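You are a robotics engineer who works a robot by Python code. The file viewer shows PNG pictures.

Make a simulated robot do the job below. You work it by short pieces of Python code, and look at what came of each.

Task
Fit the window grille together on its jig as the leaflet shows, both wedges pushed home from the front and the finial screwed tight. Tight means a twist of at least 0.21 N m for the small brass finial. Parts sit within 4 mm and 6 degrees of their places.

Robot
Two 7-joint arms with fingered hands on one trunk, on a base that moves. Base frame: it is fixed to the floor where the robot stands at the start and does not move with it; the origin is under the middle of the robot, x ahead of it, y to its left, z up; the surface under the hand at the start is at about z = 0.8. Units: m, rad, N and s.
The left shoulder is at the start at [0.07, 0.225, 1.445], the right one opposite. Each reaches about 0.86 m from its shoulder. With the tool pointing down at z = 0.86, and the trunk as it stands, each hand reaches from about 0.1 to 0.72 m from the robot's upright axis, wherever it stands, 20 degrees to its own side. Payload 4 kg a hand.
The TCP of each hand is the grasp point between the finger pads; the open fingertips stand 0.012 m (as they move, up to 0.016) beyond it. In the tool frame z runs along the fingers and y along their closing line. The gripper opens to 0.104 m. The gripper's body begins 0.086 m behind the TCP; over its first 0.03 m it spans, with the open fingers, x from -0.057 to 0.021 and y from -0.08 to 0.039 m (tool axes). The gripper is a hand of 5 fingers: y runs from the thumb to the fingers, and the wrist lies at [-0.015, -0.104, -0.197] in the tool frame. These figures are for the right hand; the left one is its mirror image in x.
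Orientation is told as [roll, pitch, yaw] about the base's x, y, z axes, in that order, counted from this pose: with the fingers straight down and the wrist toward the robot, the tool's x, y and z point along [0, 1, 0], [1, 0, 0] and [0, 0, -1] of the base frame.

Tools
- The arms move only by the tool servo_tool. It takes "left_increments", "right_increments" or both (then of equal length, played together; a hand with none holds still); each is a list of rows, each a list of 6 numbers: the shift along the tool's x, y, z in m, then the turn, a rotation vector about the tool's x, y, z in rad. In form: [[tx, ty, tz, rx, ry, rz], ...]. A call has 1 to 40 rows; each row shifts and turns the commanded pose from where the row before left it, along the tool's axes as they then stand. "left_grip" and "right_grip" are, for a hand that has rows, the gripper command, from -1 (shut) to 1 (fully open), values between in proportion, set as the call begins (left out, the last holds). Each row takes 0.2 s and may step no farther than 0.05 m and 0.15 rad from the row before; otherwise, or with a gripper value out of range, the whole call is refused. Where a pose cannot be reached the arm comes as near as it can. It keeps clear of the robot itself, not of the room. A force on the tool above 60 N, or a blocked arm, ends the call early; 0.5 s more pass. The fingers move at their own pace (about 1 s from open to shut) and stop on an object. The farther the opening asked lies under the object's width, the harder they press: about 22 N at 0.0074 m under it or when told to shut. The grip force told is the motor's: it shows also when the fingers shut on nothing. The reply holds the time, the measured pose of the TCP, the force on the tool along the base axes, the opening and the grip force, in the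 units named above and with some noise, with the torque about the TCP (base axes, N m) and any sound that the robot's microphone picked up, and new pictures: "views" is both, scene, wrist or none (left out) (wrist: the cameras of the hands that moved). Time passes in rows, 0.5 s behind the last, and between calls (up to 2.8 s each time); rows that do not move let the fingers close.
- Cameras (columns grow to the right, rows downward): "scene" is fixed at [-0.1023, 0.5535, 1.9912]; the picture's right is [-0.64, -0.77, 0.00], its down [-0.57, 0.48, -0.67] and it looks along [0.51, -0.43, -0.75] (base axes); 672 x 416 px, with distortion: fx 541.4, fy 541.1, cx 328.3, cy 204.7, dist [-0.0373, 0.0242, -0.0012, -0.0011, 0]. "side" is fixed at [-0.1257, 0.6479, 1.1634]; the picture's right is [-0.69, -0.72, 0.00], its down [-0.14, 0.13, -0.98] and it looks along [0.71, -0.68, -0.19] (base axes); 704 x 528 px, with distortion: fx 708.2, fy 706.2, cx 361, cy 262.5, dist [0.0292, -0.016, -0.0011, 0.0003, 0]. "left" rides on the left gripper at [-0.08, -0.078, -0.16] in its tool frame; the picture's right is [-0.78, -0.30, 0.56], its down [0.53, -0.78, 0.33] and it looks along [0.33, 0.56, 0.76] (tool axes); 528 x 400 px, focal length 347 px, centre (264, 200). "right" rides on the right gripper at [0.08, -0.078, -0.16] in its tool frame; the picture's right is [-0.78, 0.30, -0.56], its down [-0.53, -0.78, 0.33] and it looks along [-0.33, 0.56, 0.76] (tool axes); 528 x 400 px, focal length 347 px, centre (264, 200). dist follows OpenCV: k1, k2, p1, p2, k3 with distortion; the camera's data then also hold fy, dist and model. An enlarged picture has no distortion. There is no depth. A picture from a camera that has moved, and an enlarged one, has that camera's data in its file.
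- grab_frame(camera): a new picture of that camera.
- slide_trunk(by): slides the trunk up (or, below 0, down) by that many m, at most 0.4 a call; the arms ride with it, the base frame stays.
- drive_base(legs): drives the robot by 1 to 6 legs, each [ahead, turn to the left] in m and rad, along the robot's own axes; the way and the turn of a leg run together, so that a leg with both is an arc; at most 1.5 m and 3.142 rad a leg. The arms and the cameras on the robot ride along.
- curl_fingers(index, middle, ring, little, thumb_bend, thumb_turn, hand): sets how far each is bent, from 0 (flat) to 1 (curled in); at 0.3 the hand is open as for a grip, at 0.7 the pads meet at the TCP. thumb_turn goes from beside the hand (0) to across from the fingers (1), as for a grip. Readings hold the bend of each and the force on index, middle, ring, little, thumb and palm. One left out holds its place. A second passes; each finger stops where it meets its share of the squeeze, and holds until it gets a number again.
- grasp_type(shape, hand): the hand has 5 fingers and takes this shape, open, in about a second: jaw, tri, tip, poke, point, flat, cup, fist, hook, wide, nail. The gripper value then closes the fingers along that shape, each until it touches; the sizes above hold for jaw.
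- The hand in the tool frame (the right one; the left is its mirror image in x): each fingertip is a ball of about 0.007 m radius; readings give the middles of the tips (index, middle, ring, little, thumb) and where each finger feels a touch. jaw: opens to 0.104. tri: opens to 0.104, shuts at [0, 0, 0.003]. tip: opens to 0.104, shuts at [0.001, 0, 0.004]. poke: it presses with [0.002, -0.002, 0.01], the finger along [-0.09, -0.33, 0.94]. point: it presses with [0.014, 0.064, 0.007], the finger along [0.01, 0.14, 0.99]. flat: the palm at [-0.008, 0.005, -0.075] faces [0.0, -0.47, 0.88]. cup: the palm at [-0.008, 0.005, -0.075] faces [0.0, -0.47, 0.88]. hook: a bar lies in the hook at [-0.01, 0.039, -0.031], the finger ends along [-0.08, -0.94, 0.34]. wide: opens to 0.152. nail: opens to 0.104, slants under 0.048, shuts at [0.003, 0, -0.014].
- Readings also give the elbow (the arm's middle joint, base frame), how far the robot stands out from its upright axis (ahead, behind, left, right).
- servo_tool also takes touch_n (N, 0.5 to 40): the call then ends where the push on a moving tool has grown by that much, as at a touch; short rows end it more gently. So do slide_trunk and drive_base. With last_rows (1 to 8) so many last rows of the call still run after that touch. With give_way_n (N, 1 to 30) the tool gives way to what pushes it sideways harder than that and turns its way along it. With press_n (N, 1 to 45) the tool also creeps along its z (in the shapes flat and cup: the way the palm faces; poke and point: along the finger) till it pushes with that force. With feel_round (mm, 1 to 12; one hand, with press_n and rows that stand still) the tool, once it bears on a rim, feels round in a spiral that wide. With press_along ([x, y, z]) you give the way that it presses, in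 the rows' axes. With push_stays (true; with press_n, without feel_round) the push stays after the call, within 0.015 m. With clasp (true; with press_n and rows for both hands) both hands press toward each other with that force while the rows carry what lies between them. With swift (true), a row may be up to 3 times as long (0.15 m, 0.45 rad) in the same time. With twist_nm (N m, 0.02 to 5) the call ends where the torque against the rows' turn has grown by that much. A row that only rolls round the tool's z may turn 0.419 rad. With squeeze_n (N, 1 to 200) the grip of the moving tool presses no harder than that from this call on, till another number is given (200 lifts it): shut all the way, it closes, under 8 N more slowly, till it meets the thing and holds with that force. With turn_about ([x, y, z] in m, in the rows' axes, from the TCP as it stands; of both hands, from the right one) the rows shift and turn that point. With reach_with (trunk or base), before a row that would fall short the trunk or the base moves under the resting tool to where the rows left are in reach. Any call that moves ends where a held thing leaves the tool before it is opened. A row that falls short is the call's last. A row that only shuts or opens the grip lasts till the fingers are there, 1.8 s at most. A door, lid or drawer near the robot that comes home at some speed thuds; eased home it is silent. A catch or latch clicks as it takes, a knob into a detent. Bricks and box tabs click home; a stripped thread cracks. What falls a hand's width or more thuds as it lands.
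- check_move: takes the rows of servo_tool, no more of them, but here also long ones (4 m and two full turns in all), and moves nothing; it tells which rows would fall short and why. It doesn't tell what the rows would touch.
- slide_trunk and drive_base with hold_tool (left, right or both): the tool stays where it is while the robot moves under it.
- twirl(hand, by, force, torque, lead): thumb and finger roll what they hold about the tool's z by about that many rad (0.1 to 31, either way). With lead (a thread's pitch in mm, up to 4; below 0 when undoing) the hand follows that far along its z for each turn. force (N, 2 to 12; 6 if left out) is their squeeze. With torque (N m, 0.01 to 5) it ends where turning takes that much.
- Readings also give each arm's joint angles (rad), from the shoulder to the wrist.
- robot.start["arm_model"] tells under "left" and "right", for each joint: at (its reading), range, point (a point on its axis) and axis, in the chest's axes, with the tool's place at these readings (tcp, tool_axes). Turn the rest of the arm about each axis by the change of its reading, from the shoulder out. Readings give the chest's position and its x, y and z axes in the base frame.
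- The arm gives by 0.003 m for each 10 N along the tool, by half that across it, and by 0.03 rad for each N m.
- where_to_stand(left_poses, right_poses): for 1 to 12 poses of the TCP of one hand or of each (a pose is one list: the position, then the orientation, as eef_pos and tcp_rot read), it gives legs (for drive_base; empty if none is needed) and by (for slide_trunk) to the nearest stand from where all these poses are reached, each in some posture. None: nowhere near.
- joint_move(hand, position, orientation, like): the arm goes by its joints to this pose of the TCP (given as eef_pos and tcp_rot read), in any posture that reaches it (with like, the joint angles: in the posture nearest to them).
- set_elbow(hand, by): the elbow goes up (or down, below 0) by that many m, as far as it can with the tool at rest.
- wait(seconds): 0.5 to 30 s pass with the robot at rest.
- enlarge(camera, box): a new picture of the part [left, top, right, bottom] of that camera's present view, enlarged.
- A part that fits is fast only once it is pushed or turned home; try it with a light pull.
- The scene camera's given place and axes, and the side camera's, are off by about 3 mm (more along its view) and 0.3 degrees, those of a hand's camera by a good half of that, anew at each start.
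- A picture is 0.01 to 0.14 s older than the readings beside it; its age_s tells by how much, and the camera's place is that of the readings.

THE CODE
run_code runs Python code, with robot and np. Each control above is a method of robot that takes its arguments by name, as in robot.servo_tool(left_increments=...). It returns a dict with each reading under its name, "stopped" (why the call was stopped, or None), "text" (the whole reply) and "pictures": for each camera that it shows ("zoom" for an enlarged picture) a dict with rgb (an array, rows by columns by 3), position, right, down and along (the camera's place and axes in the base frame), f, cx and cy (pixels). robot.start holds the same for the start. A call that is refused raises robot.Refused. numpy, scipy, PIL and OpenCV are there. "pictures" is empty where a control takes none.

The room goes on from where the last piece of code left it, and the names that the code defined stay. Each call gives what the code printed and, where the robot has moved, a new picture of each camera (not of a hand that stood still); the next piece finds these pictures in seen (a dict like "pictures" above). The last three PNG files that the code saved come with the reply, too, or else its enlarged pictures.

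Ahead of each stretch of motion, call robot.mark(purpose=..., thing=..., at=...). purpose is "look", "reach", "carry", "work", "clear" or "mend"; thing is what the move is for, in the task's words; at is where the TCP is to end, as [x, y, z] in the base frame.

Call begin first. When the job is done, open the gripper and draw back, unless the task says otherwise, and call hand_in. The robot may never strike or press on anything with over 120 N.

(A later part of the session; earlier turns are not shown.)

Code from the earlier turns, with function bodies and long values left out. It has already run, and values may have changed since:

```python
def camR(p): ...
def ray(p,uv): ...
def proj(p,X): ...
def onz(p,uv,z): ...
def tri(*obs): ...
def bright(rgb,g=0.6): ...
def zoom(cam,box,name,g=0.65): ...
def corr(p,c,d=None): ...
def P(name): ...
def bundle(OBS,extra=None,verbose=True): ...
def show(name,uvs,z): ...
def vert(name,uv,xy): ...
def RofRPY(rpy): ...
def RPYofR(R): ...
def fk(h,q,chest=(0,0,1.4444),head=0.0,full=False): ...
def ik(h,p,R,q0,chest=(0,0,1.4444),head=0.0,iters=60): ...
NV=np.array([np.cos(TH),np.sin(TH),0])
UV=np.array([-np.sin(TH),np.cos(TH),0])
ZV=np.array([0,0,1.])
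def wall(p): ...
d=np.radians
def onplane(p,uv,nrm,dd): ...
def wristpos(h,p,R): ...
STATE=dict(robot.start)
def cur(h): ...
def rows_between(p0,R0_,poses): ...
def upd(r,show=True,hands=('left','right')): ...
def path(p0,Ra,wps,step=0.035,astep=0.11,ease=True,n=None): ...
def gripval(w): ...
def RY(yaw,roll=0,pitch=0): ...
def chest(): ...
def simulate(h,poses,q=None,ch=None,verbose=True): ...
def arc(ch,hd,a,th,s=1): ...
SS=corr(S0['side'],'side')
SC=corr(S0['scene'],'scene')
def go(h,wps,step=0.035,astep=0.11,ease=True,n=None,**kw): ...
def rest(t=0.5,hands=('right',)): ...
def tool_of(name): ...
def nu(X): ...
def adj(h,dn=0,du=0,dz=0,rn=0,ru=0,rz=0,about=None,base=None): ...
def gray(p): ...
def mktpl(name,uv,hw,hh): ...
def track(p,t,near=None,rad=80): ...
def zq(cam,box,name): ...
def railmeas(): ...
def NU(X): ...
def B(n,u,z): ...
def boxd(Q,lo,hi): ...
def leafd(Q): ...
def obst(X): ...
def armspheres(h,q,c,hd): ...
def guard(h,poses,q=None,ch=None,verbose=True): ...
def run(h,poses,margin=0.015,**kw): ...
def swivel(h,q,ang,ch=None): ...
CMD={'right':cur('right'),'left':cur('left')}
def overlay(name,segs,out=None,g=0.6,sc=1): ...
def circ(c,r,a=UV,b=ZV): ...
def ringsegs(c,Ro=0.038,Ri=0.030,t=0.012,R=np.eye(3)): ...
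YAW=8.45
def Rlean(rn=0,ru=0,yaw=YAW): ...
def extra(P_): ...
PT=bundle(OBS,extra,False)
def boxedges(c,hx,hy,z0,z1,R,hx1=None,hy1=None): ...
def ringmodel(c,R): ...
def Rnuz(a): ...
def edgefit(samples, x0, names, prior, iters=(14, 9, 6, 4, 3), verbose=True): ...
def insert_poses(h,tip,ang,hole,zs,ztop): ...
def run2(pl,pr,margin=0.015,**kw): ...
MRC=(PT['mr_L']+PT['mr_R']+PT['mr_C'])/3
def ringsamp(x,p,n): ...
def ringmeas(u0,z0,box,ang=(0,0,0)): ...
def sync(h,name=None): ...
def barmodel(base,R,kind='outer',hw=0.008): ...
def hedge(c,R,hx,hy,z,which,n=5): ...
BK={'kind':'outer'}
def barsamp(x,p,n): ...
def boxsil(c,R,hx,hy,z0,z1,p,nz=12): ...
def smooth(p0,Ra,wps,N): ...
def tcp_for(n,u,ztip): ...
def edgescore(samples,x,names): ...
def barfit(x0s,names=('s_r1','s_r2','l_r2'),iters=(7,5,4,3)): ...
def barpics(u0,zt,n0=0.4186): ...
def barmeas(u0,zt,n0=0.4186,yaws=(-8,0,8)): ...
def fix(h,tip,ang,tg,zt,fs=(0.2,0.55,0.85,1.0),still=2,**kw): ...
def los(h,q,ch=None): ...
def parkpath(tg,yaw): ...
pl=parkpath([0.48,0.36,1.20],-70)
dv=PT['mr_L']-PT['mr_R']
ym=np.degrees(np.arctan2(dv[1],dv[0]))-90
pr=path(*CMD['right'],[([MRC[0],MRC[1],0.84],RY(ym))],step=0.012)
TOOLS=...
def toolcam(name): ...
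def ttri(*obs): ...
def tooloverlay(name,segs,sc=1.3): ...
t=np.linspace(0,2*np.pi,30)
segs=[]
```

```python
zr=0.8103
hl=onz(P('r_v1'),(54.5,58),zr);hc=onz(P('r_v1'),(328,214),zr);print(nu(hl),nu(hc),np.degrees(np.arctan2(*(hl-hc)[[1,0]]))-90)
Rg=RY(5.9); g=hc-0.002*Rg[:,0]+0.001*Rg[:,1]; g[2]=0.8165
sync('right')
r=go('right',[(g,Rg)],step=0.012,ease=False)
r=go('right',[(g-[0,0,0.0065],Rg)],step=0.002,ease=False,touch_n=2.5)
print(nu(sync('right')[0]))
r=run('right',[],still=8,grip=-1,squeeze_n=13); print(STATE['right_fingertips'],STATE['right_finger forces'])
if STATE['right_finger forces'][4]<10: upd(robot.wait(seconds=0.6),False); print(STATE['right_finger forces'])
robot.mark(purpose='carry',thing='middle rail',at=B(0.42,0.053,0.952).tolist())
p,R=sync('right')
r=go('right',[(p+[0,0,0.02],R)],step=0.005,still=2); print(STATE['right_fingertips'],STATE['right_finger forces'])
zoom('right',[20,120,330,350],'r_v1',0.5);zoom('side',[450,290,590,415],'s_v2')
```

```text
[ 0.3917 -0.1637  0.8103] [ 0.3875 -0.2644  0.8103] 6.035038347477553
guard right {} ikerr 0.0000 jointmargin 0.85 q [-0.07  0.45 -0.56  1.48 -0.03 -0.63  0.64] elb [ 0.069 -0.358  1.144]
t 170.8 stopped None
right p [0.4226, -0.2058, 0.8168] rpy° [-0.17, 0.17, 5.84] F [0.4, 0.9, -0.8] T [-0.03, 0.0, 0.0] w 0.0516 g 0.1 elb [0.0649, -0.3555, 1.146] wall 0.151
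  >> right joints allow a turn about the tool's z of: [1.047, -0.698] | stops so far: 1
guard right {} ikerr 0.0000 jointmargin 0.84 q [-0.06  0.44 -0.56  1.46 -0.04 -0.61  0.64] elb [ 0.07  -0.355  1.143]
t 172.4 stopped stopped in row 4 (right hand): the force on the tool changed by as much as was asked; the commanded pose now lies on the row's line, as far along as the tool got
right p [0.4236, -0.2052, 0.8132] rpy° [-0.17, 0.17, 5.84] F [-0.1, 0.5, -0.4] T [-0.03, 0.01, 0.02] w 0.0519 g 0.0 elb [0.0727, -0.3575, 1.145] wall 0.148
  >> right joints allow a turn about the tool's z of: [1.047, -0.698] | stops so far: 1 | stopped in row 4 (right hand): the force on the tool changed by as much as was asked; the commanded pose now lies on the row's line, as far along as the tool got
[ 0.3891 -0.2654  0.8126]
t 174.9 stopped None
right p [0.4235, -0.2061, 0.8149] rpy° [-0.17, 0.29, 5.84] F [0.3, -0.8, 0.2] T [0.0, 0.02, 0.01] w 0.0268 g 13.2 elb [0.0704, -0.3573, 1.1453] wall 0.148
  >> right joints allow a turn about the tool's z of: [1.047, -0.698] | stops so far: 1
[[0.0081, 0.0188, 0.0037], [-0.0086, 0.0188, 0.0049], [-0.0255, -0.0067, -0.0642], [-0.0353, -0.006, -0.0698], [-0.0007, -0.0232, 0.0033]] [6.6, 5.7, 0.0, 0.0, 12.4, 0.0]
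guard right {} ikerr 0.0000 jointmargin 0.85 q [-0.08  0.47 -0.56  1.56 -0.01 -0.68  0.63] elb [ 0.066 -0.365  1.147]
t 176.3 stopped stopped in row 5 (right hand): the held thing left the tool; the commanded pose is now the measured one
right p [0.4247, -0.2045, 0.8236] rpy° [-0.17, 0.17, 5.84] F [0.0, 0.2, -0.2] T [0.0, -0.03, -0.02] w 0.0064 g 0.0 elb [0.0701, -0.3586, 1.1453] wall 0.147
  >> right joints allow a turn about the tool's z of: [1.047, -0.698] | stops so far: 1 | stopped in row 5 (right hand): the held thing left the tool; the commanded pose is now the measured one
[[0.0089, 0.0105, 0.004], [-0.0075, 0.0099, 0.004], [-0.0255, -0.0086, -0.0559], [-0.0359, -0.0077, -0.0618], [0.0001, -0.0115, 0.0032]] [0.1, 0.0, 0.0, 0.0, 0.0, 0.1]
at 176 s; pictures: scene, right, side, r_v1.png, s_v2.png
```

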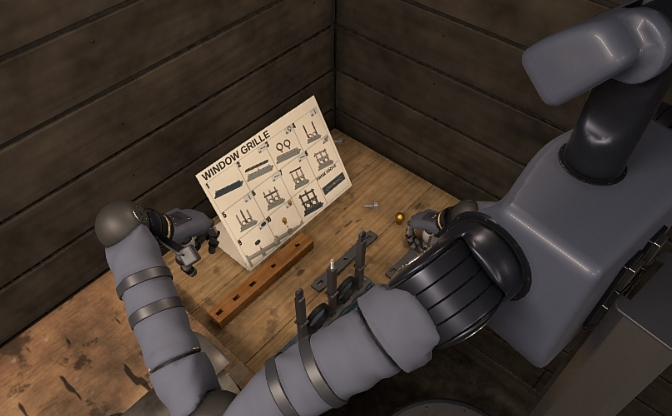

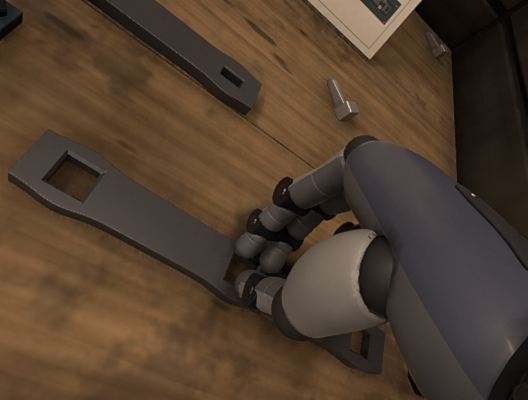

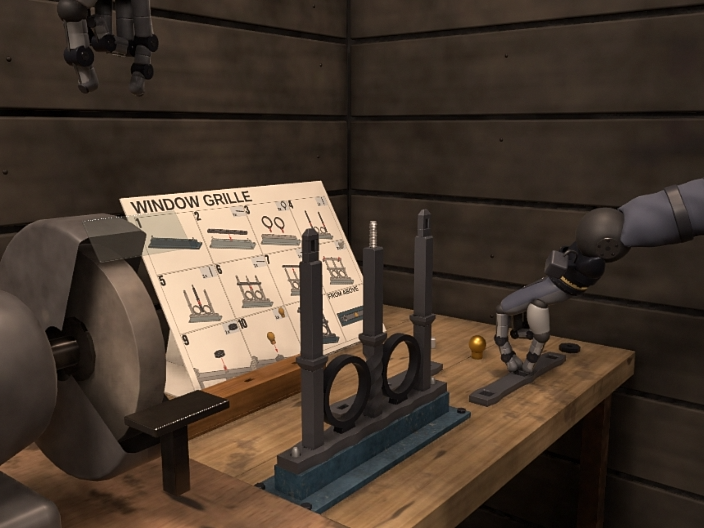

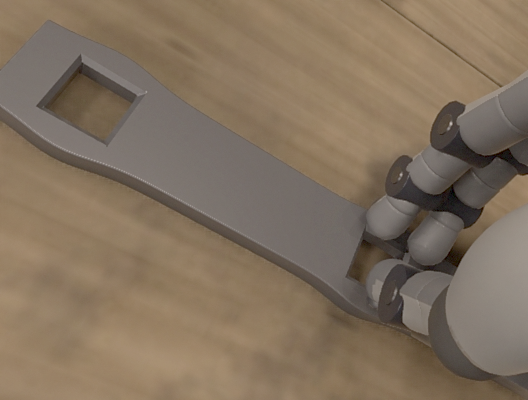

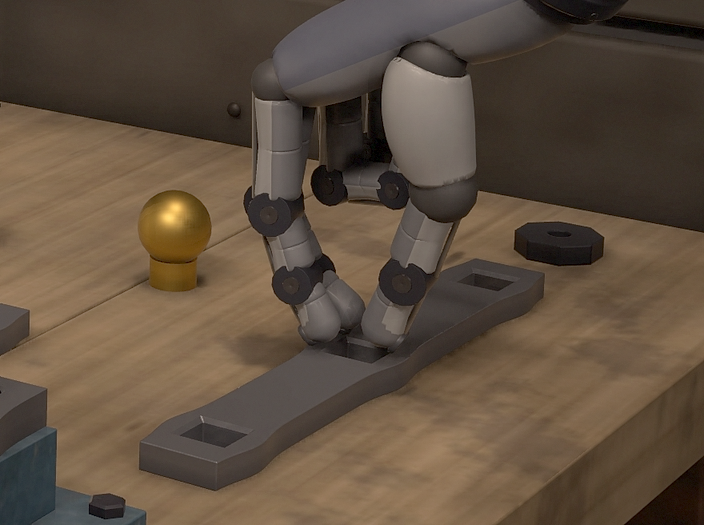

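```python
hl=onz(P('r_v1'),(93,99),zr); hr=onz(P('s_v2'),(491,281),zr);hl2=onz(P('s_v2'),(216,433),zr)
print(nu(hl),nu(hl2),nu(hr)); ym=np.degrees(np.arctan2(*(hl2-hr)[[1,0]]))-90; print(ym)
Rg=RY(ym); hc=hl-0.1*Rg[:,0]; g=hc-0.002*Rg[:,0]+0.0012*Rg[:,1]; g[2]=0.8135; print(nu(g))
robot.mark(purpose='mend',thing='middle rail',at=g.tolist())
p,R=sync('right')
r=run('right',[(p,R),(p,R)]+path(p,R,[(g,Rg)],step=0.004,ease=False),grip=gripval(0.046))
r=run('right',[],still=6,press_n=4)
print(nu(sync('right')[0]),STATE['right_fingertips'],STATE['right_finger forces'])
r=run('right',[],still=9,grip=-1,squeeze_n=18,press_n=4); print(STATE['right_fingertips'],STATE['right_finger forces'])
print(nu(sync('right')[0]))
zoom('side',[485,335,555,390],'s_v2',0.5);zoom('right',[190,200,330,330],'r_v1',0.5)
```

```text
[ 0.3908 -0.1631  0.8103] [ 0.3902 -0.1648  0.8103] [ 0.3814 -0.365   0.8103]
5.926624318017744
[ 0.3875 -0.2651  0.8135]
guard right {} ikerr 0.0000 jointmargin 0.84 q [-0.07  0.44 -0.56  1.47 -0.04 -0.62  0.64] elb [ 0.068 -0.356  1.143]
t 178.4 stopped None
right p [0.4216, -0.2065, 0.8146] rpy° [-0.17, 0.17, 5.84] F [0.7, 0.0, 0.4] T [0.03, 0.02, 0.0] w 0.0446 g 0.1 elb [0.0674, -0.3571, 1.1428] wall 0.149
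  >> right joints allow a turn about the tool's z of: [1.047, -0.698] | stops so far: 1
t 179.9 stopped None
right p [0.4223, -0.2063, 0.8111] rpy° [-0.11, 0.0, 5.96] F [-0.5, -0.5, 4.7] T [0.02, -0.01, 0.02] w 0.046 g 0.0 elb [0.0662, -0.3575, 1.1441] wall 0.149
  >> right joints allow a turn about the tool's z of: [1.047, -0.698] | stops so far: 1
[ 0.3875 -0.2658  0.8119] [[0.0092, 0.0304, 0.0038], [-0.0092, 0.0306, 0.0047], [-0.0244, -0.0073, -0.0562], [-0.0359, -0.0077, -0.0618], [0.0007, -0.0312, 0.0035]] [1.5, 0.3, 0.1, 0.0, 2.1, 0.1]
t 182.1 stopped None
right p [0.4224, -0.206, 0.8114] rpy° [-0.11, -0.11, 6.07] F [0.5, -0.1, 4.6] T [0.03, -0.04, 0.03] w 0.0247 g 18.1 elb [0.0662, -0.3575, 1.1441] wall 0.149
  >> right joints allow a turn about the tool's z of: [1.047, -0.698] | stops so far: 1
[[0.0089, 0.02, 0.0037], [-0.0097, 0.019, 0.0038], [-0.0252, -0.0068, -0.0624], [-0.0353, -0.008, -0.0684], [0.0005, -0.0223, 0.0028]] [12.5, 8.4, 0.0, 0.0, 19.8, 0.1]
[ 0.3876 -0.2655  0.8122]
at 182 s; pictures: scene, right, side, s_v2.png, r_v1.png
```

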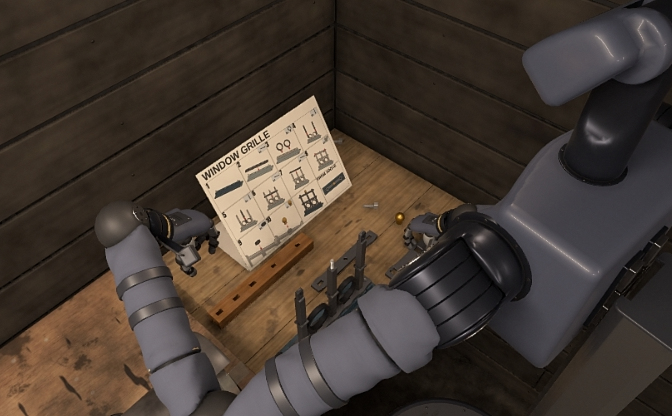

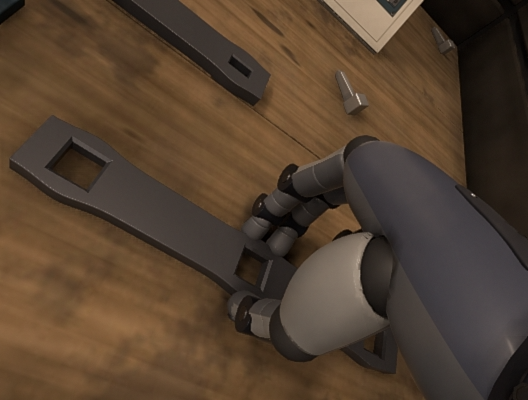

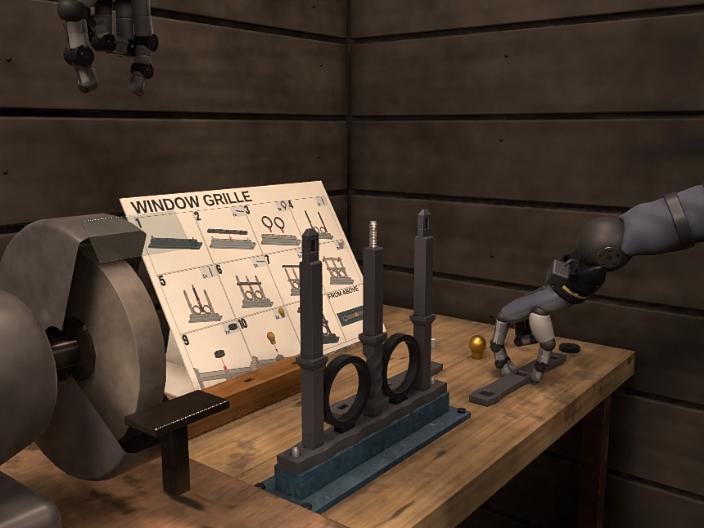

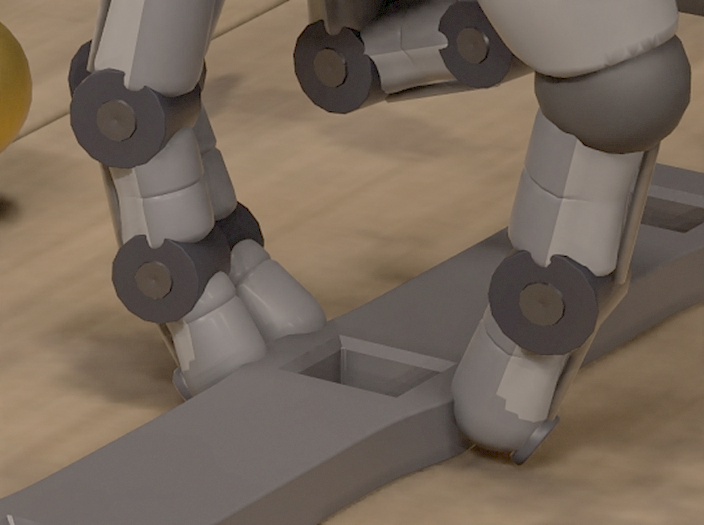

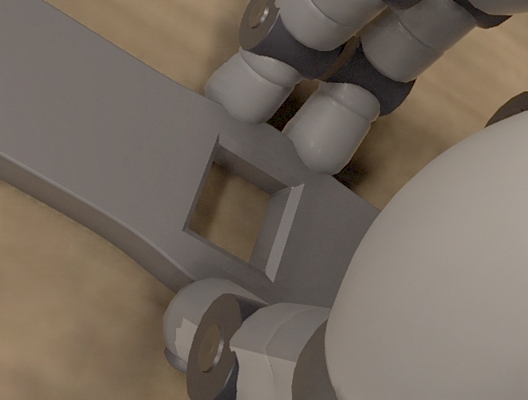

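```python
robot.mark(purpose='carry',thing='middle rail',at=B(0.42,0.053,0.952).tolist())
p,R=sync('right')
r=run('right',[(p+[0,0,z],R) for z in(0.001,0.003,0.006,0.01,0.013,0.015)],still=2); print(STATE['right_fingertips'],STATE['right_finger forces'])
def railsamp_f(kind):
    L={'mid':0.1215,'top':0.1215}[kind]
    def samp(x,p,n):
        c=B(*x[:3]);R=Rnuz(x[3:6]);parts=[]
        hs=[(-0.1,0.0098,0.0098),(0,0.0098,0.0098),(0.1,0.0098,0.0098)] if kind=='mid' else [(-0.1,0.005,0.0094),(0.1,0.005,0.0094)]
        for u0,hx,hy in hs:
            X,T,K=hedge(c+u0*(R@UV),R,hx,hy,0,['-n','+n','-u','+u'],4)
            if n[0]=='r' and u0<-0.05: K=K&False
            if n[0]!='r' and abs(u0)<0.05: K=K&False
            parts.append((X,T,K))
        for sg in(1,-1):
            X,T,K=hedge(c,R,0.0135,L,0,['+u' if sg>0 else '-u'],6); K=K&(not(n[0]=='r' and sg<0)); parts.append((X,T,K))
            s=np.linspace(0.03,0.07,6)*sg
            for sx,z in((1,0),(-1,0),(-1,-0.01)):
                X=c+np.outer(s,R@UV)+sx*0.013*(R@NV)+z*(R@ZV); K=np.ones(6,bool)&(not(n[0]=='r' and sg<0))
                parts.append((X,np.tile(R@UV,(6,1)),K))
        if n[0]=='s': parts.append(hedge(c,R,0.0135,L,-0.01,['+u'],6))
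        return tuple(np.concatenate([q[i] for q in parts]) for i in range(3))
    return samp
def railmodel(c,R,kind):
    hs=[(-0.1,0.0098,0.0098),(0,0.0098,0.0098),(0.1,0.0098,0.0098)] if kind=='mid' else [(-0.1,0.005,0.0094),(0.1,0.005,0.0094)]
    s=[(boxedges(c+u0*(R@UV),hx,hy,0,0,R)[0],(0,255,0)) for u0,hx,hy in hs]+[(e,(255,255,0)) for e in boxedges(c,0.0133,0.1215,0,-0.01,R)]
    return s
msamp=railsamp_f('mid')
for i in range(3):
    zq('right',[0,100,300,330],'r_x1');zq('side',[455,315,595,420],'s_x2')
    pt,Rt=tool_of('r_x1')
    x=edgefit(msamp,[*NU(pt+0.002*Rt[:,0]-0.001*Rt[:,1]+[0,0,-0.0015]),0,0,d(ym-YAW)],['r_x1','s_x2'],np.array([.003]*3+[.03,.03,.04]),iters=(16,10,6,4,3))
    c=B(*x[:3]);R=Rnuz(x[3:]);print(x[:3],np.degrees(x[3:]),'in tool',Rt.T@(c-pt),STATE['right_finger forces'])
    if i<2: upd(robot.wait(seconds=0.7),False)
for n in['r_x1','s_x2']: overlay(n,railmodel(c,R,'mid'),g=0.5,sc=1.3)
```

```text
guard right {} ikerr 0.0000 jointmargin 0.84 q [-0.08  0.46 -0.56  1.53 -0.02 -0.66  0.63] elb [ 0.065 -0.361  1.146]
t 183.8 stopped None
right p [0.4219, -0.2059, 0.8256] rpy° [-0.11, 0.0, 6.07] F [0.3, 0.5, -5.0] T [0.0, 0.03, 0.01] w 0.0246 g 18.1 elb [0.0653, -0.3611, 1.1443] wall 0.145
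  >> right joints allow a turn about the tool's z of: [1.047, -0.698] | stops so far: 1
[[0.0089, 0.02, 0.0037], [-0.0097, 0.019, 0.0038], [-0.0252, -0.0047, -0.0649], [-0.0376, -0.0062, -0.0707], [0.0005, -0.0223, 0.0028]] [9.2, 8.0, 0.1, 0.0, 17.3, 0.1]
n [('r_x1', 53), ('s_x2', 71)] med res 0.59 sd [0.0002 0.0001 0.0001 0.0011 0.0091 0.0018]
[ 0.386  -0.265   0.8239] [-1.0982 -1.3973 -3.002 ] in tool [0.0025 0.     0.0019] [9.2, 8.0, 0.1, 0.0, 17.3, 0.1]
n [('r_x1', 53), ('s_x2', 68)] med res 0.78 sd [0.0002 0.0001 0.0001 0.0012 0.0095 0.002 ]
[ 0.386  -0.265   0.8238] [-0.9008 -1.5379 -3.0137] in tool [ 0.0025 -0.0001  0.0018] [9.1, 7.9, 0.1, 0.1, 17.2, 0.0]
n [('r_x1', 52), ('s_x2', 67)] med res 0.58 sd [0.0002 0.0001 0.0001 0.0011 0.0093 0.0019]
[ 0.3858 -0.265   0.824 ] [-0.4273 -1.6264 -2.0952] in tool [ 0.0023 -0.0003  0.0017] [9.7, 7.9, 0.0, 0.0, 17.7, 0.0]
at 185 s; pictures: scene, right, side, r_x1.png, s_x2.png
```

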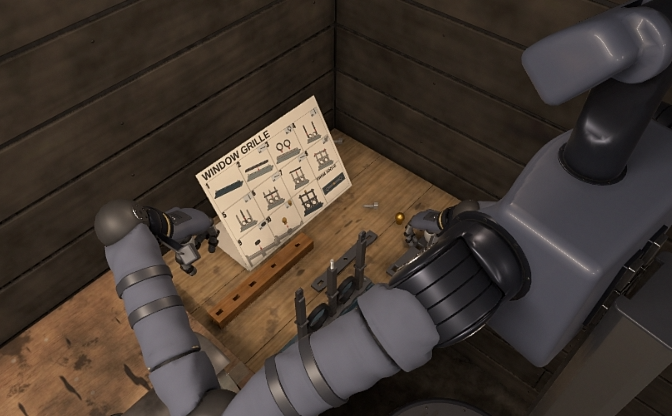

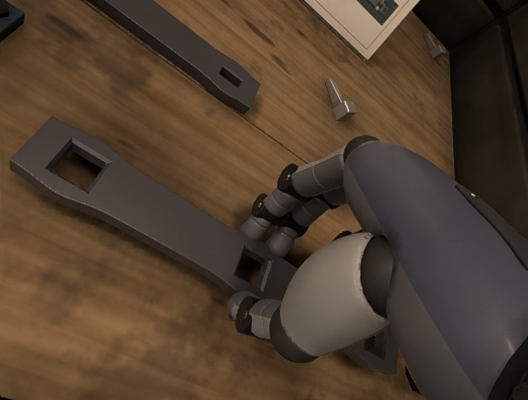

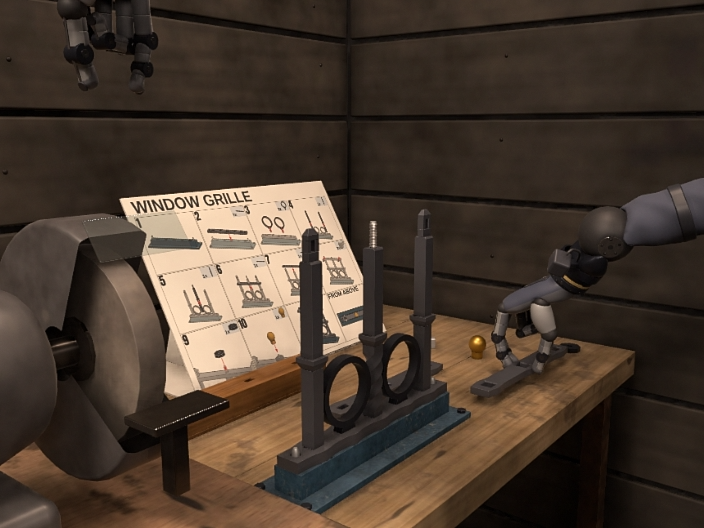

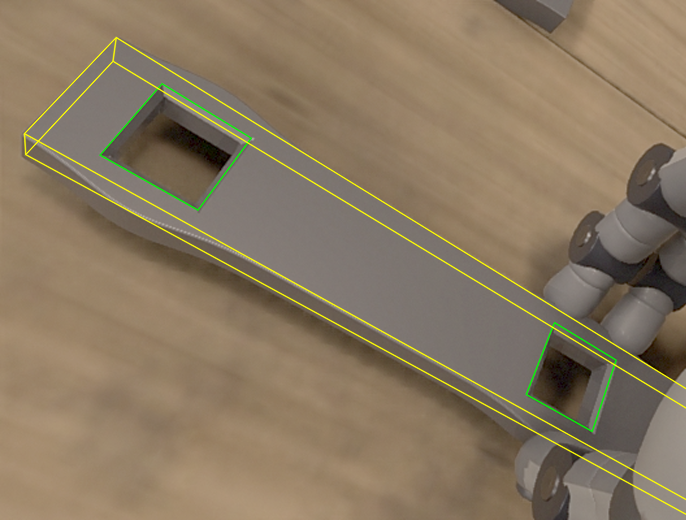

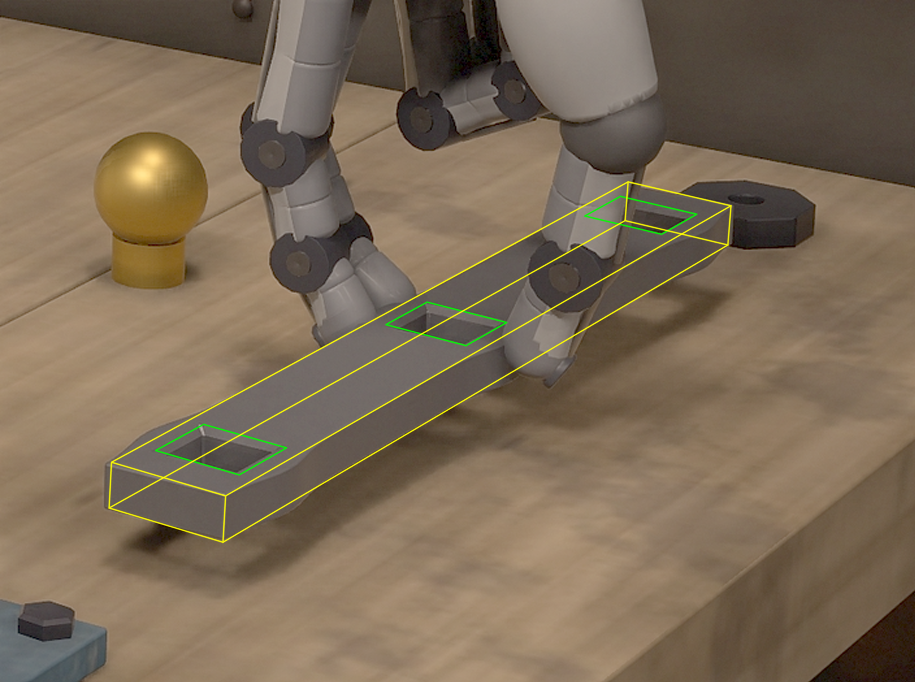

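```python
p,R=sync('right'); Rj=RY(YAW+0.1)
goal=B(0.4188,0.0557-0.0024,1.0845)
def tryp(wps,N=24):
    ps=smooth(p,R,wps,N); m,e,q=guard('right',ps); return ps,q
ps,q=tryp([(B(0.385,-0.235,0.90),R),(B(0.39,-0.205,1.04),Rj),(B(0.40,-0.16,1.095),Rj),(B(0.4188,-0.03,1.098),Rj),(goal,Rj)])
ps,q=tryp([(B(0.378,-0.20,0.875),R),(B(0.372,-0.13,0.98),Rj),(B(0.376,-0.09,1.08),Rj),(B(0.405,-0.01,1.10),Rj),(goal,Rj)])
ps,q=tryp([(B(0.45,-0.225,0.89),R),(B(0.48,-0.17,1.0),Rj),(B(0.475,-0.12,1.085),Rj),(B(0.44,-0.02,1.10),Rj),(goal,Rj)])
lean=Rnuz([d(19),0,0])@Rj
down=path(goal,Rj,[(B(0.4188,0.0533,0.992),Rj),(B(0.4188,0.0533,0.985),lean),(B(0.4188,0.0533,0.952),lean)]); guard('right',down,q); print(NU(-lean[:,2]))
```

```text
guard right {} ikerr 0.0001 jointmargin 0.24 q [ 0.29 -0.15 -1.    1.84 -0.32 -1.68  0.78] elb [ 0.176 -0.16   1.14 ]
guard right {'chest': (0.059, 'fore', 14)} ikerr 0.0001 jointmargin 0.18 q [ 0.18 -0.22 -0.91  1.84 -0.43 -1.63  0.65] elb [ 0.142 -0.137  1.136]
guard right {'barR': (0.049, 'cam', 8)} ikerr 0.0001 jointmargin 0.26 q [ 0.3  -0.14 -1.01  1.84 -0.31 -1.68  0.79] elb [ 0.178 -0.161  1.14 ]
guard right {'barR': (0.018, 'flange', 8), 'barM': (0.037, 'flange', 8)} ikerr 0.0000 jointmargin 0.27 q [ 0.13  0.05 -0.93  1.64 -0.15 -1.01  0.97] elb [ 0.129 -0.227  1.121]
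[-0.     -0.3256  0.9455]
at 185 s; pictures: 451_zoom.png
```

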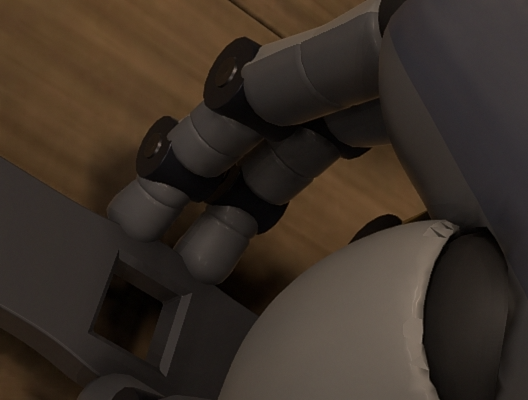

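```python
BK['kind']='outer'
def barfit_up(u0,kind,names):
    def samp(x,p,n):
        c=B(*x[:3]);R=Rnuz(x[3:6]);parts=[boxsil(c,R,0.008,0.008,0.11,0.185,p,10)]
        if kind=='outer': parts+=[boxsil(c,R,0.004,0.008,0.193,0.212,p,6)]
        if n[0]=='s': parts+=[hedge(c,R,0.0115,0.0115,0.094,['-n','+u'])]
        return tuple(np.concatenate([q[i] for q in parts]) for i in range(3))
    x=edgefit(samp,[0.4187,u0,0.8466,0,0,0],names,np.array([.0002,.0002,.0002,.015,.015,.03]),iters=(12,8,5,3))
    c=B(*x[:3]);R=Rnuz(x[3:]);print(kind,x[:3],np.degrees(x[3:]),'top',nu(c+0.21*R@ZV)); return c,R
zq('side',[280,195,460,370],'s_y1');zq('scene',[285,220,385,330],'c_y2');zq('left',[370,0,500,220],'l_y3')
BARS=[barfit_up(u,k,['s_y1','c_y2','l_y3']) for u,k in((0.1558,'outer'),(0.0558,'mid'),(-0.0441,'outer'))]
segs=sum([barmodel(c,R,k) for (c,R),k in zip(BARS,('outer','mid','outer'))],[])
for n in['s_y1','c_y2','l_y3']: overlay(n,segs,g=0.5,sc=1.4)
```

```text
n [('s_y1', 58), ('c_y2', 44), ('l_y3', 48)] med res 0.49 sd [0.0004 0.0002 0.0002 0.0016 0.0026 0.0112]
outer [0.4193 0.1557 0.846 ] [0.4327 0.2407 1.0385] top [0.4202 0.1542 1.056 ]
n [('s_y1', 36), ('c_y2', 30), ('l_y3', 30)] med res 0.51 sd [0.0002 0.0002 0.0003 0.0025 0.002  0.0159]
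mid [0.4187 0.0558 0.8464] [0.5949 0.3931 1.4335] top [0.4202 0.0536 1.0564]
n [('s_y1', 50), ('c_y2', 47), ('l_y3', 38)] med res 0.5 sd [0.0002 0.0002 0.0004 0.0022 0.0016 0.0129]
outer [ 0.4186 -0.0441  0.847 ] [ 0.3692  0.0963 -0.1124] top [ 0.419  -0.0455  1.057 ]
at 185 s; pictures: s_y1.png, c_y2.png, l_y3.png
```

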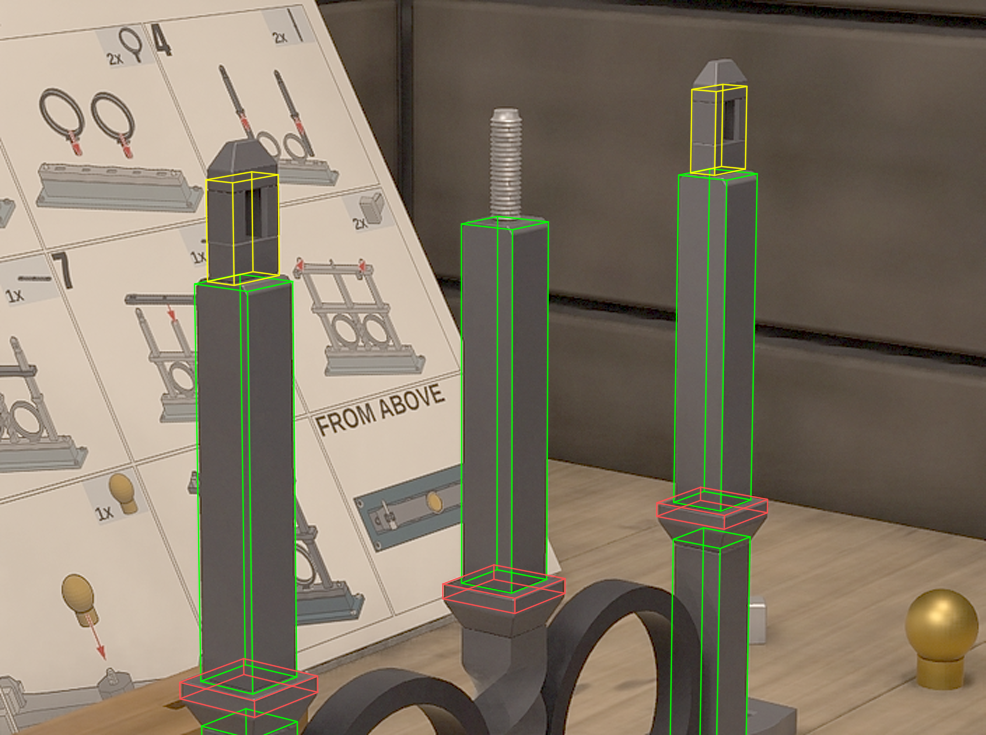

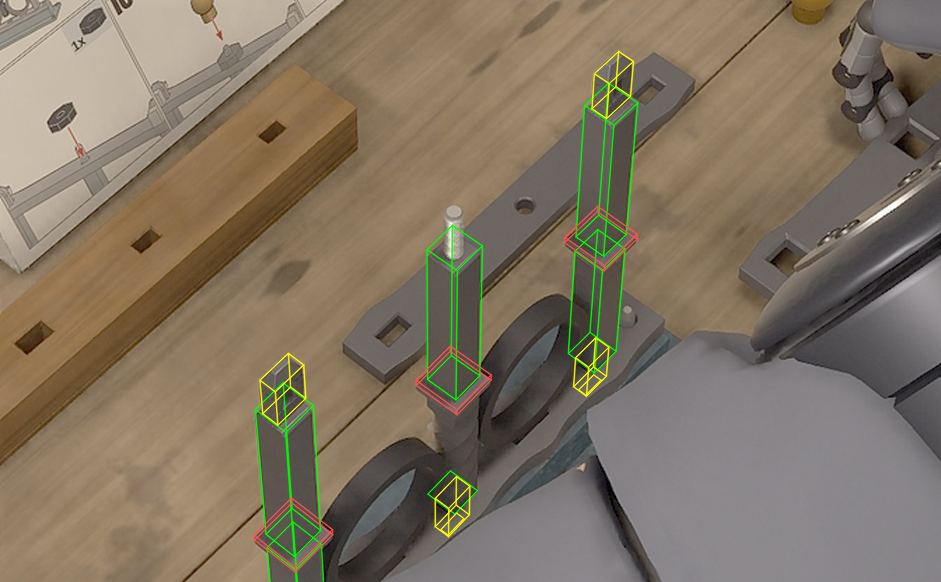

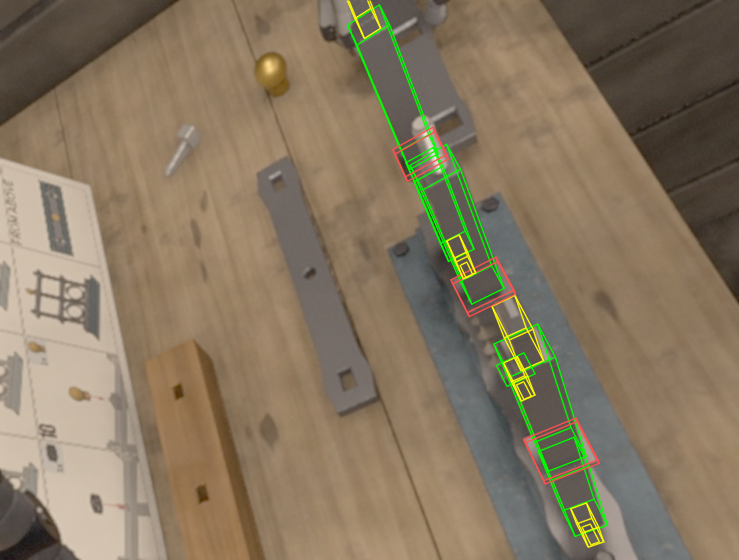

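```python
p,R=sync('right'); Rj=Rnuz([d(0.7),0,0])@RY(YAW-0.2)
goal=B(0.4198,0.0541-0.0024,1.0835)
ps=smooth(p,R,[(B(0.385,-0.24,0.90),R),(B(0.388,-0.212,1.04),Rj),(B(0.398,-0.17,1.096),Rj),(B(0.4188,-0.03,1.097),Rj),(goal,Rj)],28)
r=run('right',ps,still=3)
def railmeas(kind,samp,n=3,sbox=None):
    out=[]
    for i in range(n):
        zq('right',[0,100,300,330],'r_x1'); pt,Rt=tool_of('r_x1'); uv=proj(SS,pt)[0]
        zq('side',[uv[0]-95,uv[1]-65,uv[0]+85,uv[1]+70],'s_x2'); uv=proj(SC,pt)[0]; zq('scene',[uv[0]-60,uv[1]-50,uv[0]+60,uv[1]+50],'c_x3')
        x0=[*NU(pt+Rt@INH),0,0,0]
        x=edgefit(samp,x0,['r_x1','s_x2'],np.array([.003]*3+[.03,.03,.04]),iters=(16,10,6,4,3),verbose=False)
        c=B(*x[:3]);R=Rnuz(x[3:]);print(x[:3],np.degrees(x[3:]),'in tool',Rt.T@(c-pt),STATE['right_finger forces']); out.append(x)
        if i<n-1: upd(robot.wait(seconds=0.6),False)
    for nm in['r_x1','s_x2','c_x3']: overlay(nm,railmodel(c,R,kind),g=0.5,sc=1.3)
    return np.mean(out,0)
INH=np.array([0.0024,0,0.0018])
xm=railmeas('mid',msamp)
```

```text
guard right {'wallR': (0.052, 'upper', 11)} ikerr 0.0001 jointmargin 0.22 q [ 0.3  -0.14 -1.    1.84 -0.3  -1.67  0.79] elb [ 0.178 -0.164  1.14 ]
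t 191.5 stopped None
right p [0.4109, 0.1143, 1.0838] rpy° [0.8, 0.11, 8.31] F [-1.1, 0.2, -4.8] T [0.01, 0.01, -0.01] w 0.0239 g 18.3 elb [0.2459, -0.2009, 1.1629] wall 0.277
  >> right joints allow a turn about the tool's z of: [0.349, -3.491] | stops so far: 1
[0.419  0.0538 1.0818] [ 0.7386 -1.1525 -0.6232] in tool [ 0.002  -0.0027  0.0026] [9.3, 8.0, 0.1, 0.1, 16.7, 0.0]
[0.419  0.0538 1.0819] [ 0.1614 -1.8769 -0.5962] in tool [ 0.002  -0.0027  0.0025] [9.2, 8.1, 0.1, 0.0, 16.6, 0.0]
[0.4191 0.0543 1.0819] [-0.2055 -1.9345 -1.6797] in tool [ 0.0026 -0.0027  0.0026] [9.6, 7.9, 0.1, 0.0, 16.9, 0.0]
at 193 s; pictures: scene, right, side, r_x1.png, s_x2.png, c_x3.png
```

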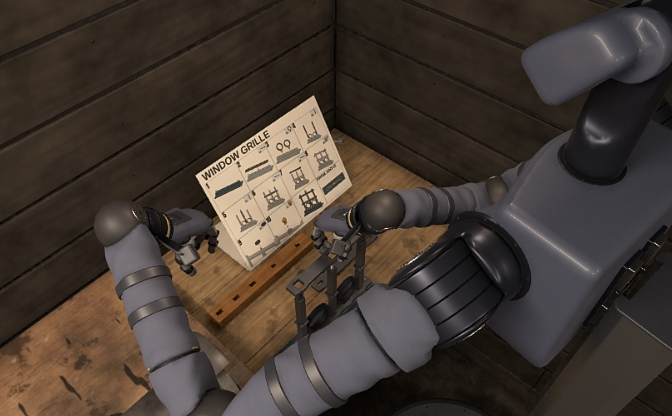

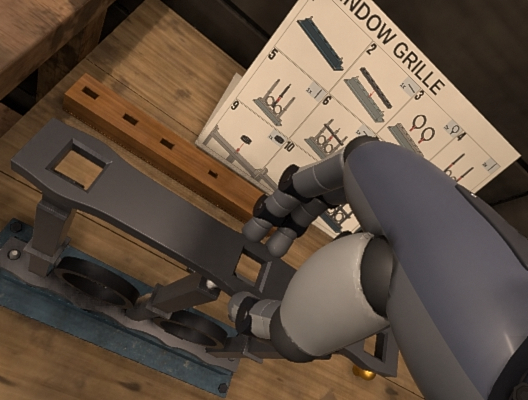

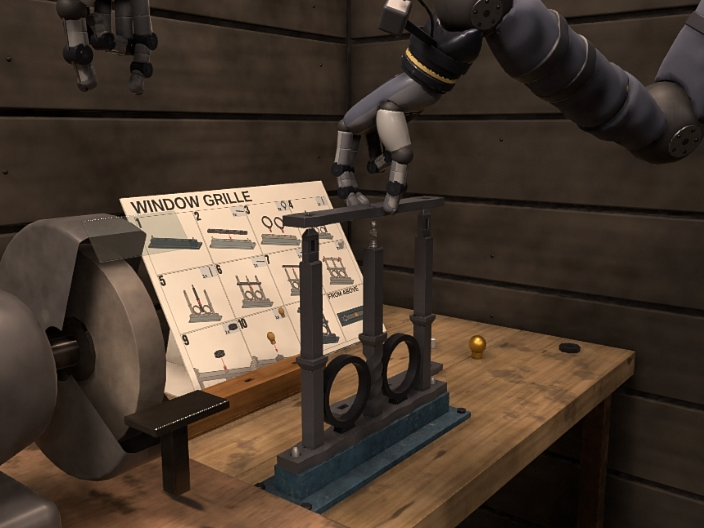

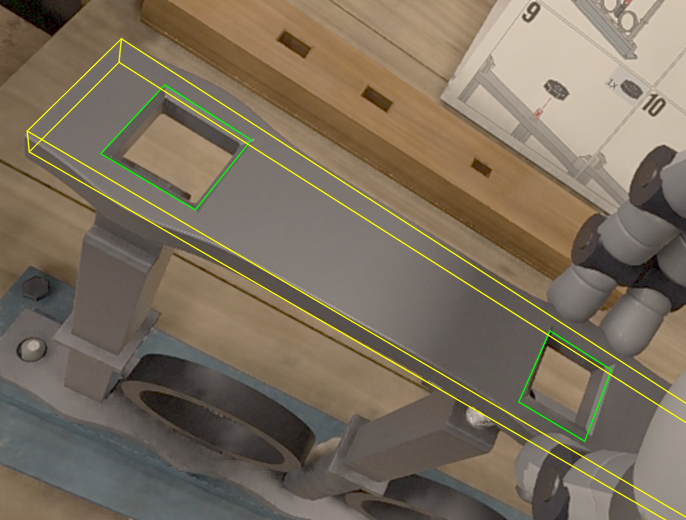

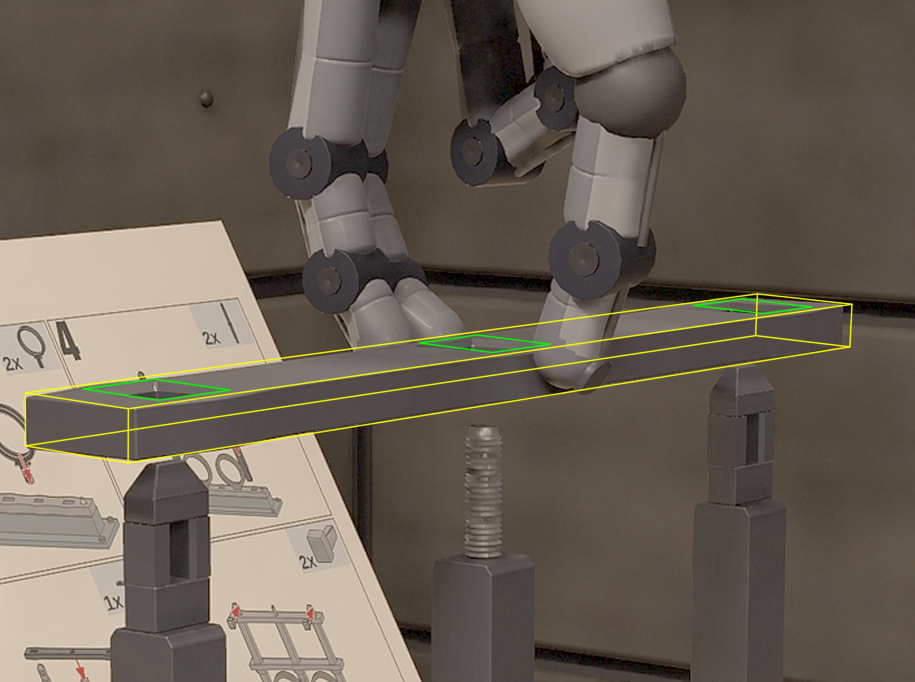

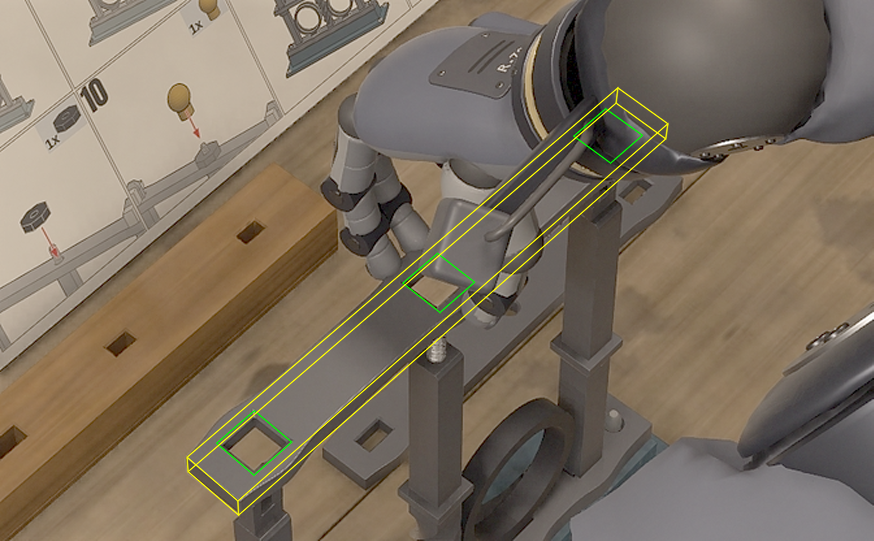

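```python
sync('right')
b=adj('right',0.0007,0.0001,0,rn=-0.2,ru=1.0,rz=0.6,about=B(*xm[:3]))
z0=b[0][2]
zs=[1.081,1.077,1.073,1.069,1.0645,1.060,1.056,1.0525,1.05,1.048,1.046,1.044,1.041,1.037,1.032,1.027,1.022,1.017,1.012,1.007,1.002,0.998,0.995,0.993]
ps=[(np.array([b[0][0],b[0][1],z])+(max(0,1.04-z)/0.1)*(-0.0006*NV+0.0008*UV),b[1]) for z in zs]
r=run('right',ps,touch_n=5,margin=0.005)
print(nu(sync('right')[0]))
INH=np.array([0.0023,-0.0025,0.0025])
xm=railmeas('mid',msamp,1)
```

```text
guard right {'barM': (0.048, 'flange', 23)} ikerr 0.0001 jointmargin 0.29 q [ 0.45  0.03 -1.25  1.65 -0.12 -1.48  1.12] elb [ 0.222 -0.213  1.152]
t 196.4 stopped stopped in row 16 (right hand): the force on the tool changed by as much as was asked; the commanded pose now lies on the row's line, as far along as the tool got
right p [0.4108, 0.1148, 1.0362] rpy° [0.8, 0.92, 8.65] F [-1.1, 0.2, -3.4] T [0.01, -0.02, 0.01] w 0.0244 g 18.0 elb [0.2352, -0.2106, 1.1592] wall 0.269
  >> right joints allow a turn about the tool's z of: [0.349, -3.142] | stops so far: 1 | stopped in row 16 (right hand): the force on the tool changed by as much as was asked; the commanded pose now lies on the row's line, as far along as the tool got
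[0.4225 0.0533 1.0376]
[0.4218 0.0575 1.0364] [-0.3917  5.8562 -1.4794] in tool [ 0.0042 -0.0006  0.0013] [10.5, 6.9, 0.0, 0.0, 18.0, 0.0]
at 197 s; pictures: scene, right, side, r_x1.png, s_x2.png, c_x3.png
```

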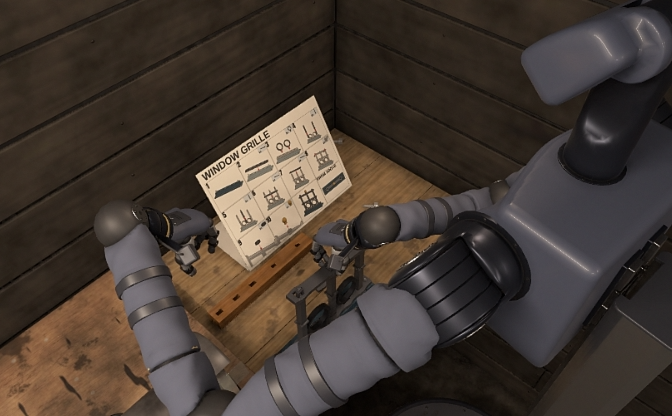

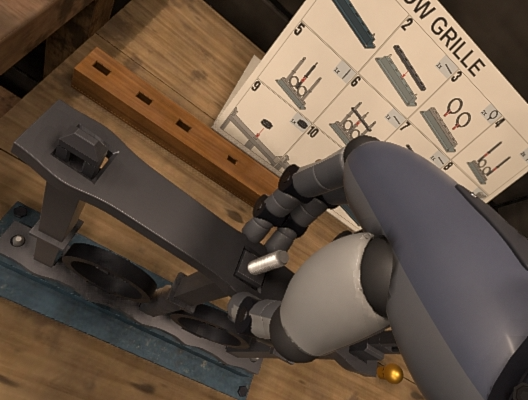

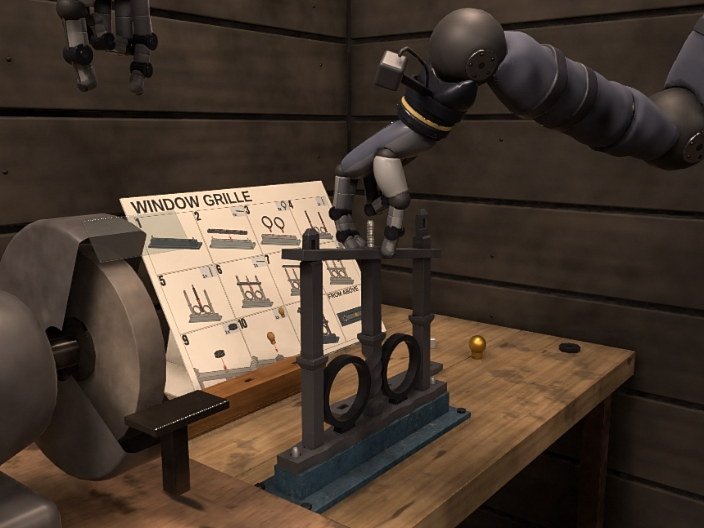

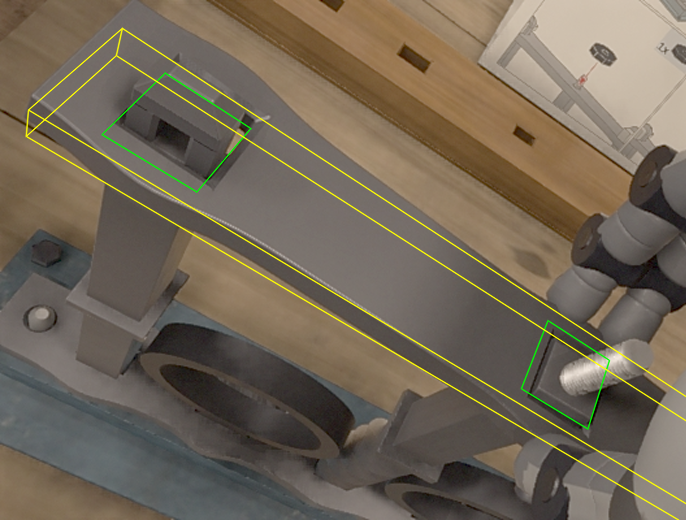

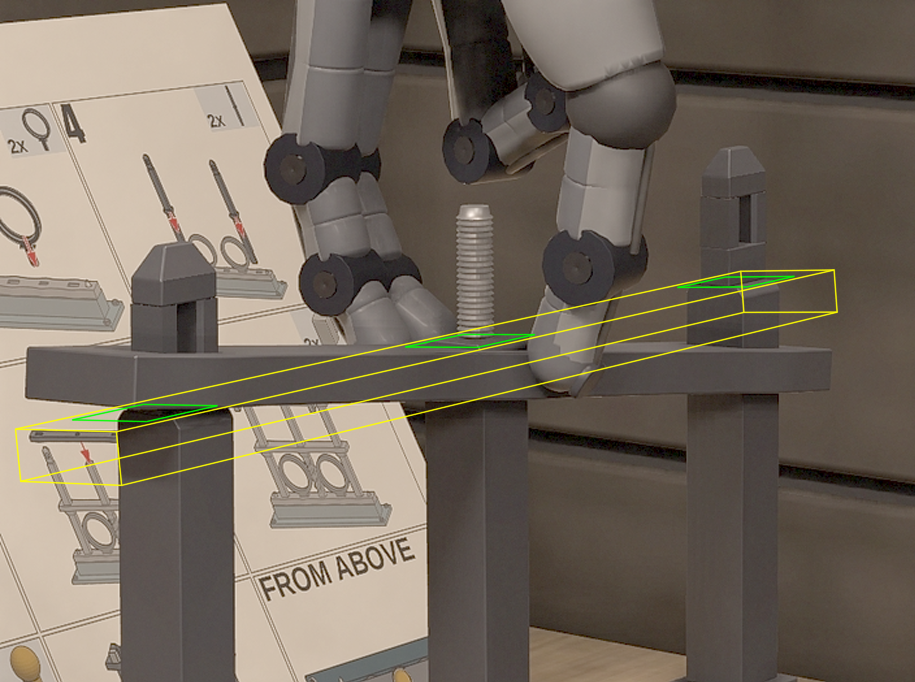

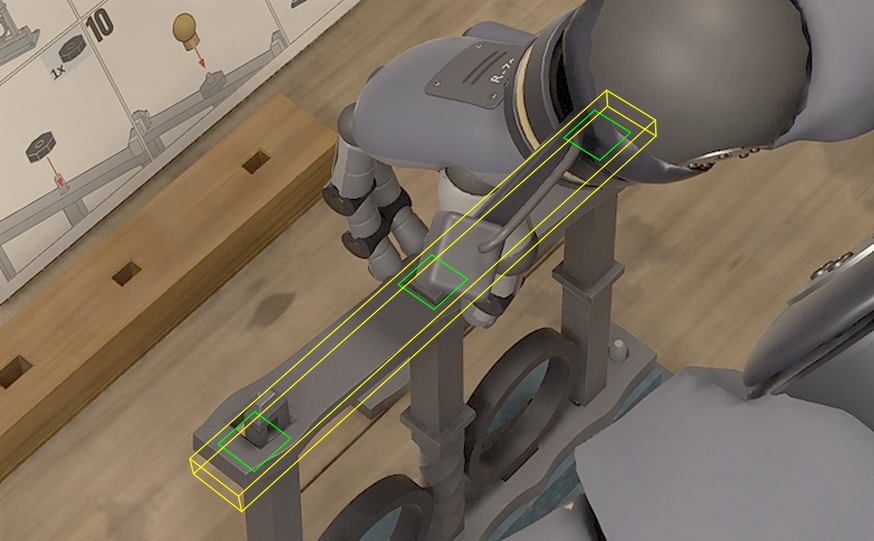

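```python
print(NU(CMD['right'][0]) if isinstance(CMD['right'],(tuple,list)) else CMD['right'])
for c in ('side','left','right'):
    r=robot.grab_frame(camera=c)
    from PIL import Image
    Image.fromarray(r['pictures'][c]['rgb']).save('full_%s.png'%c)
```

```text
[0.4225 0.0533 1.0376]
at 197 s; pictures: full_side.png, full_left.png, full_right.png
```

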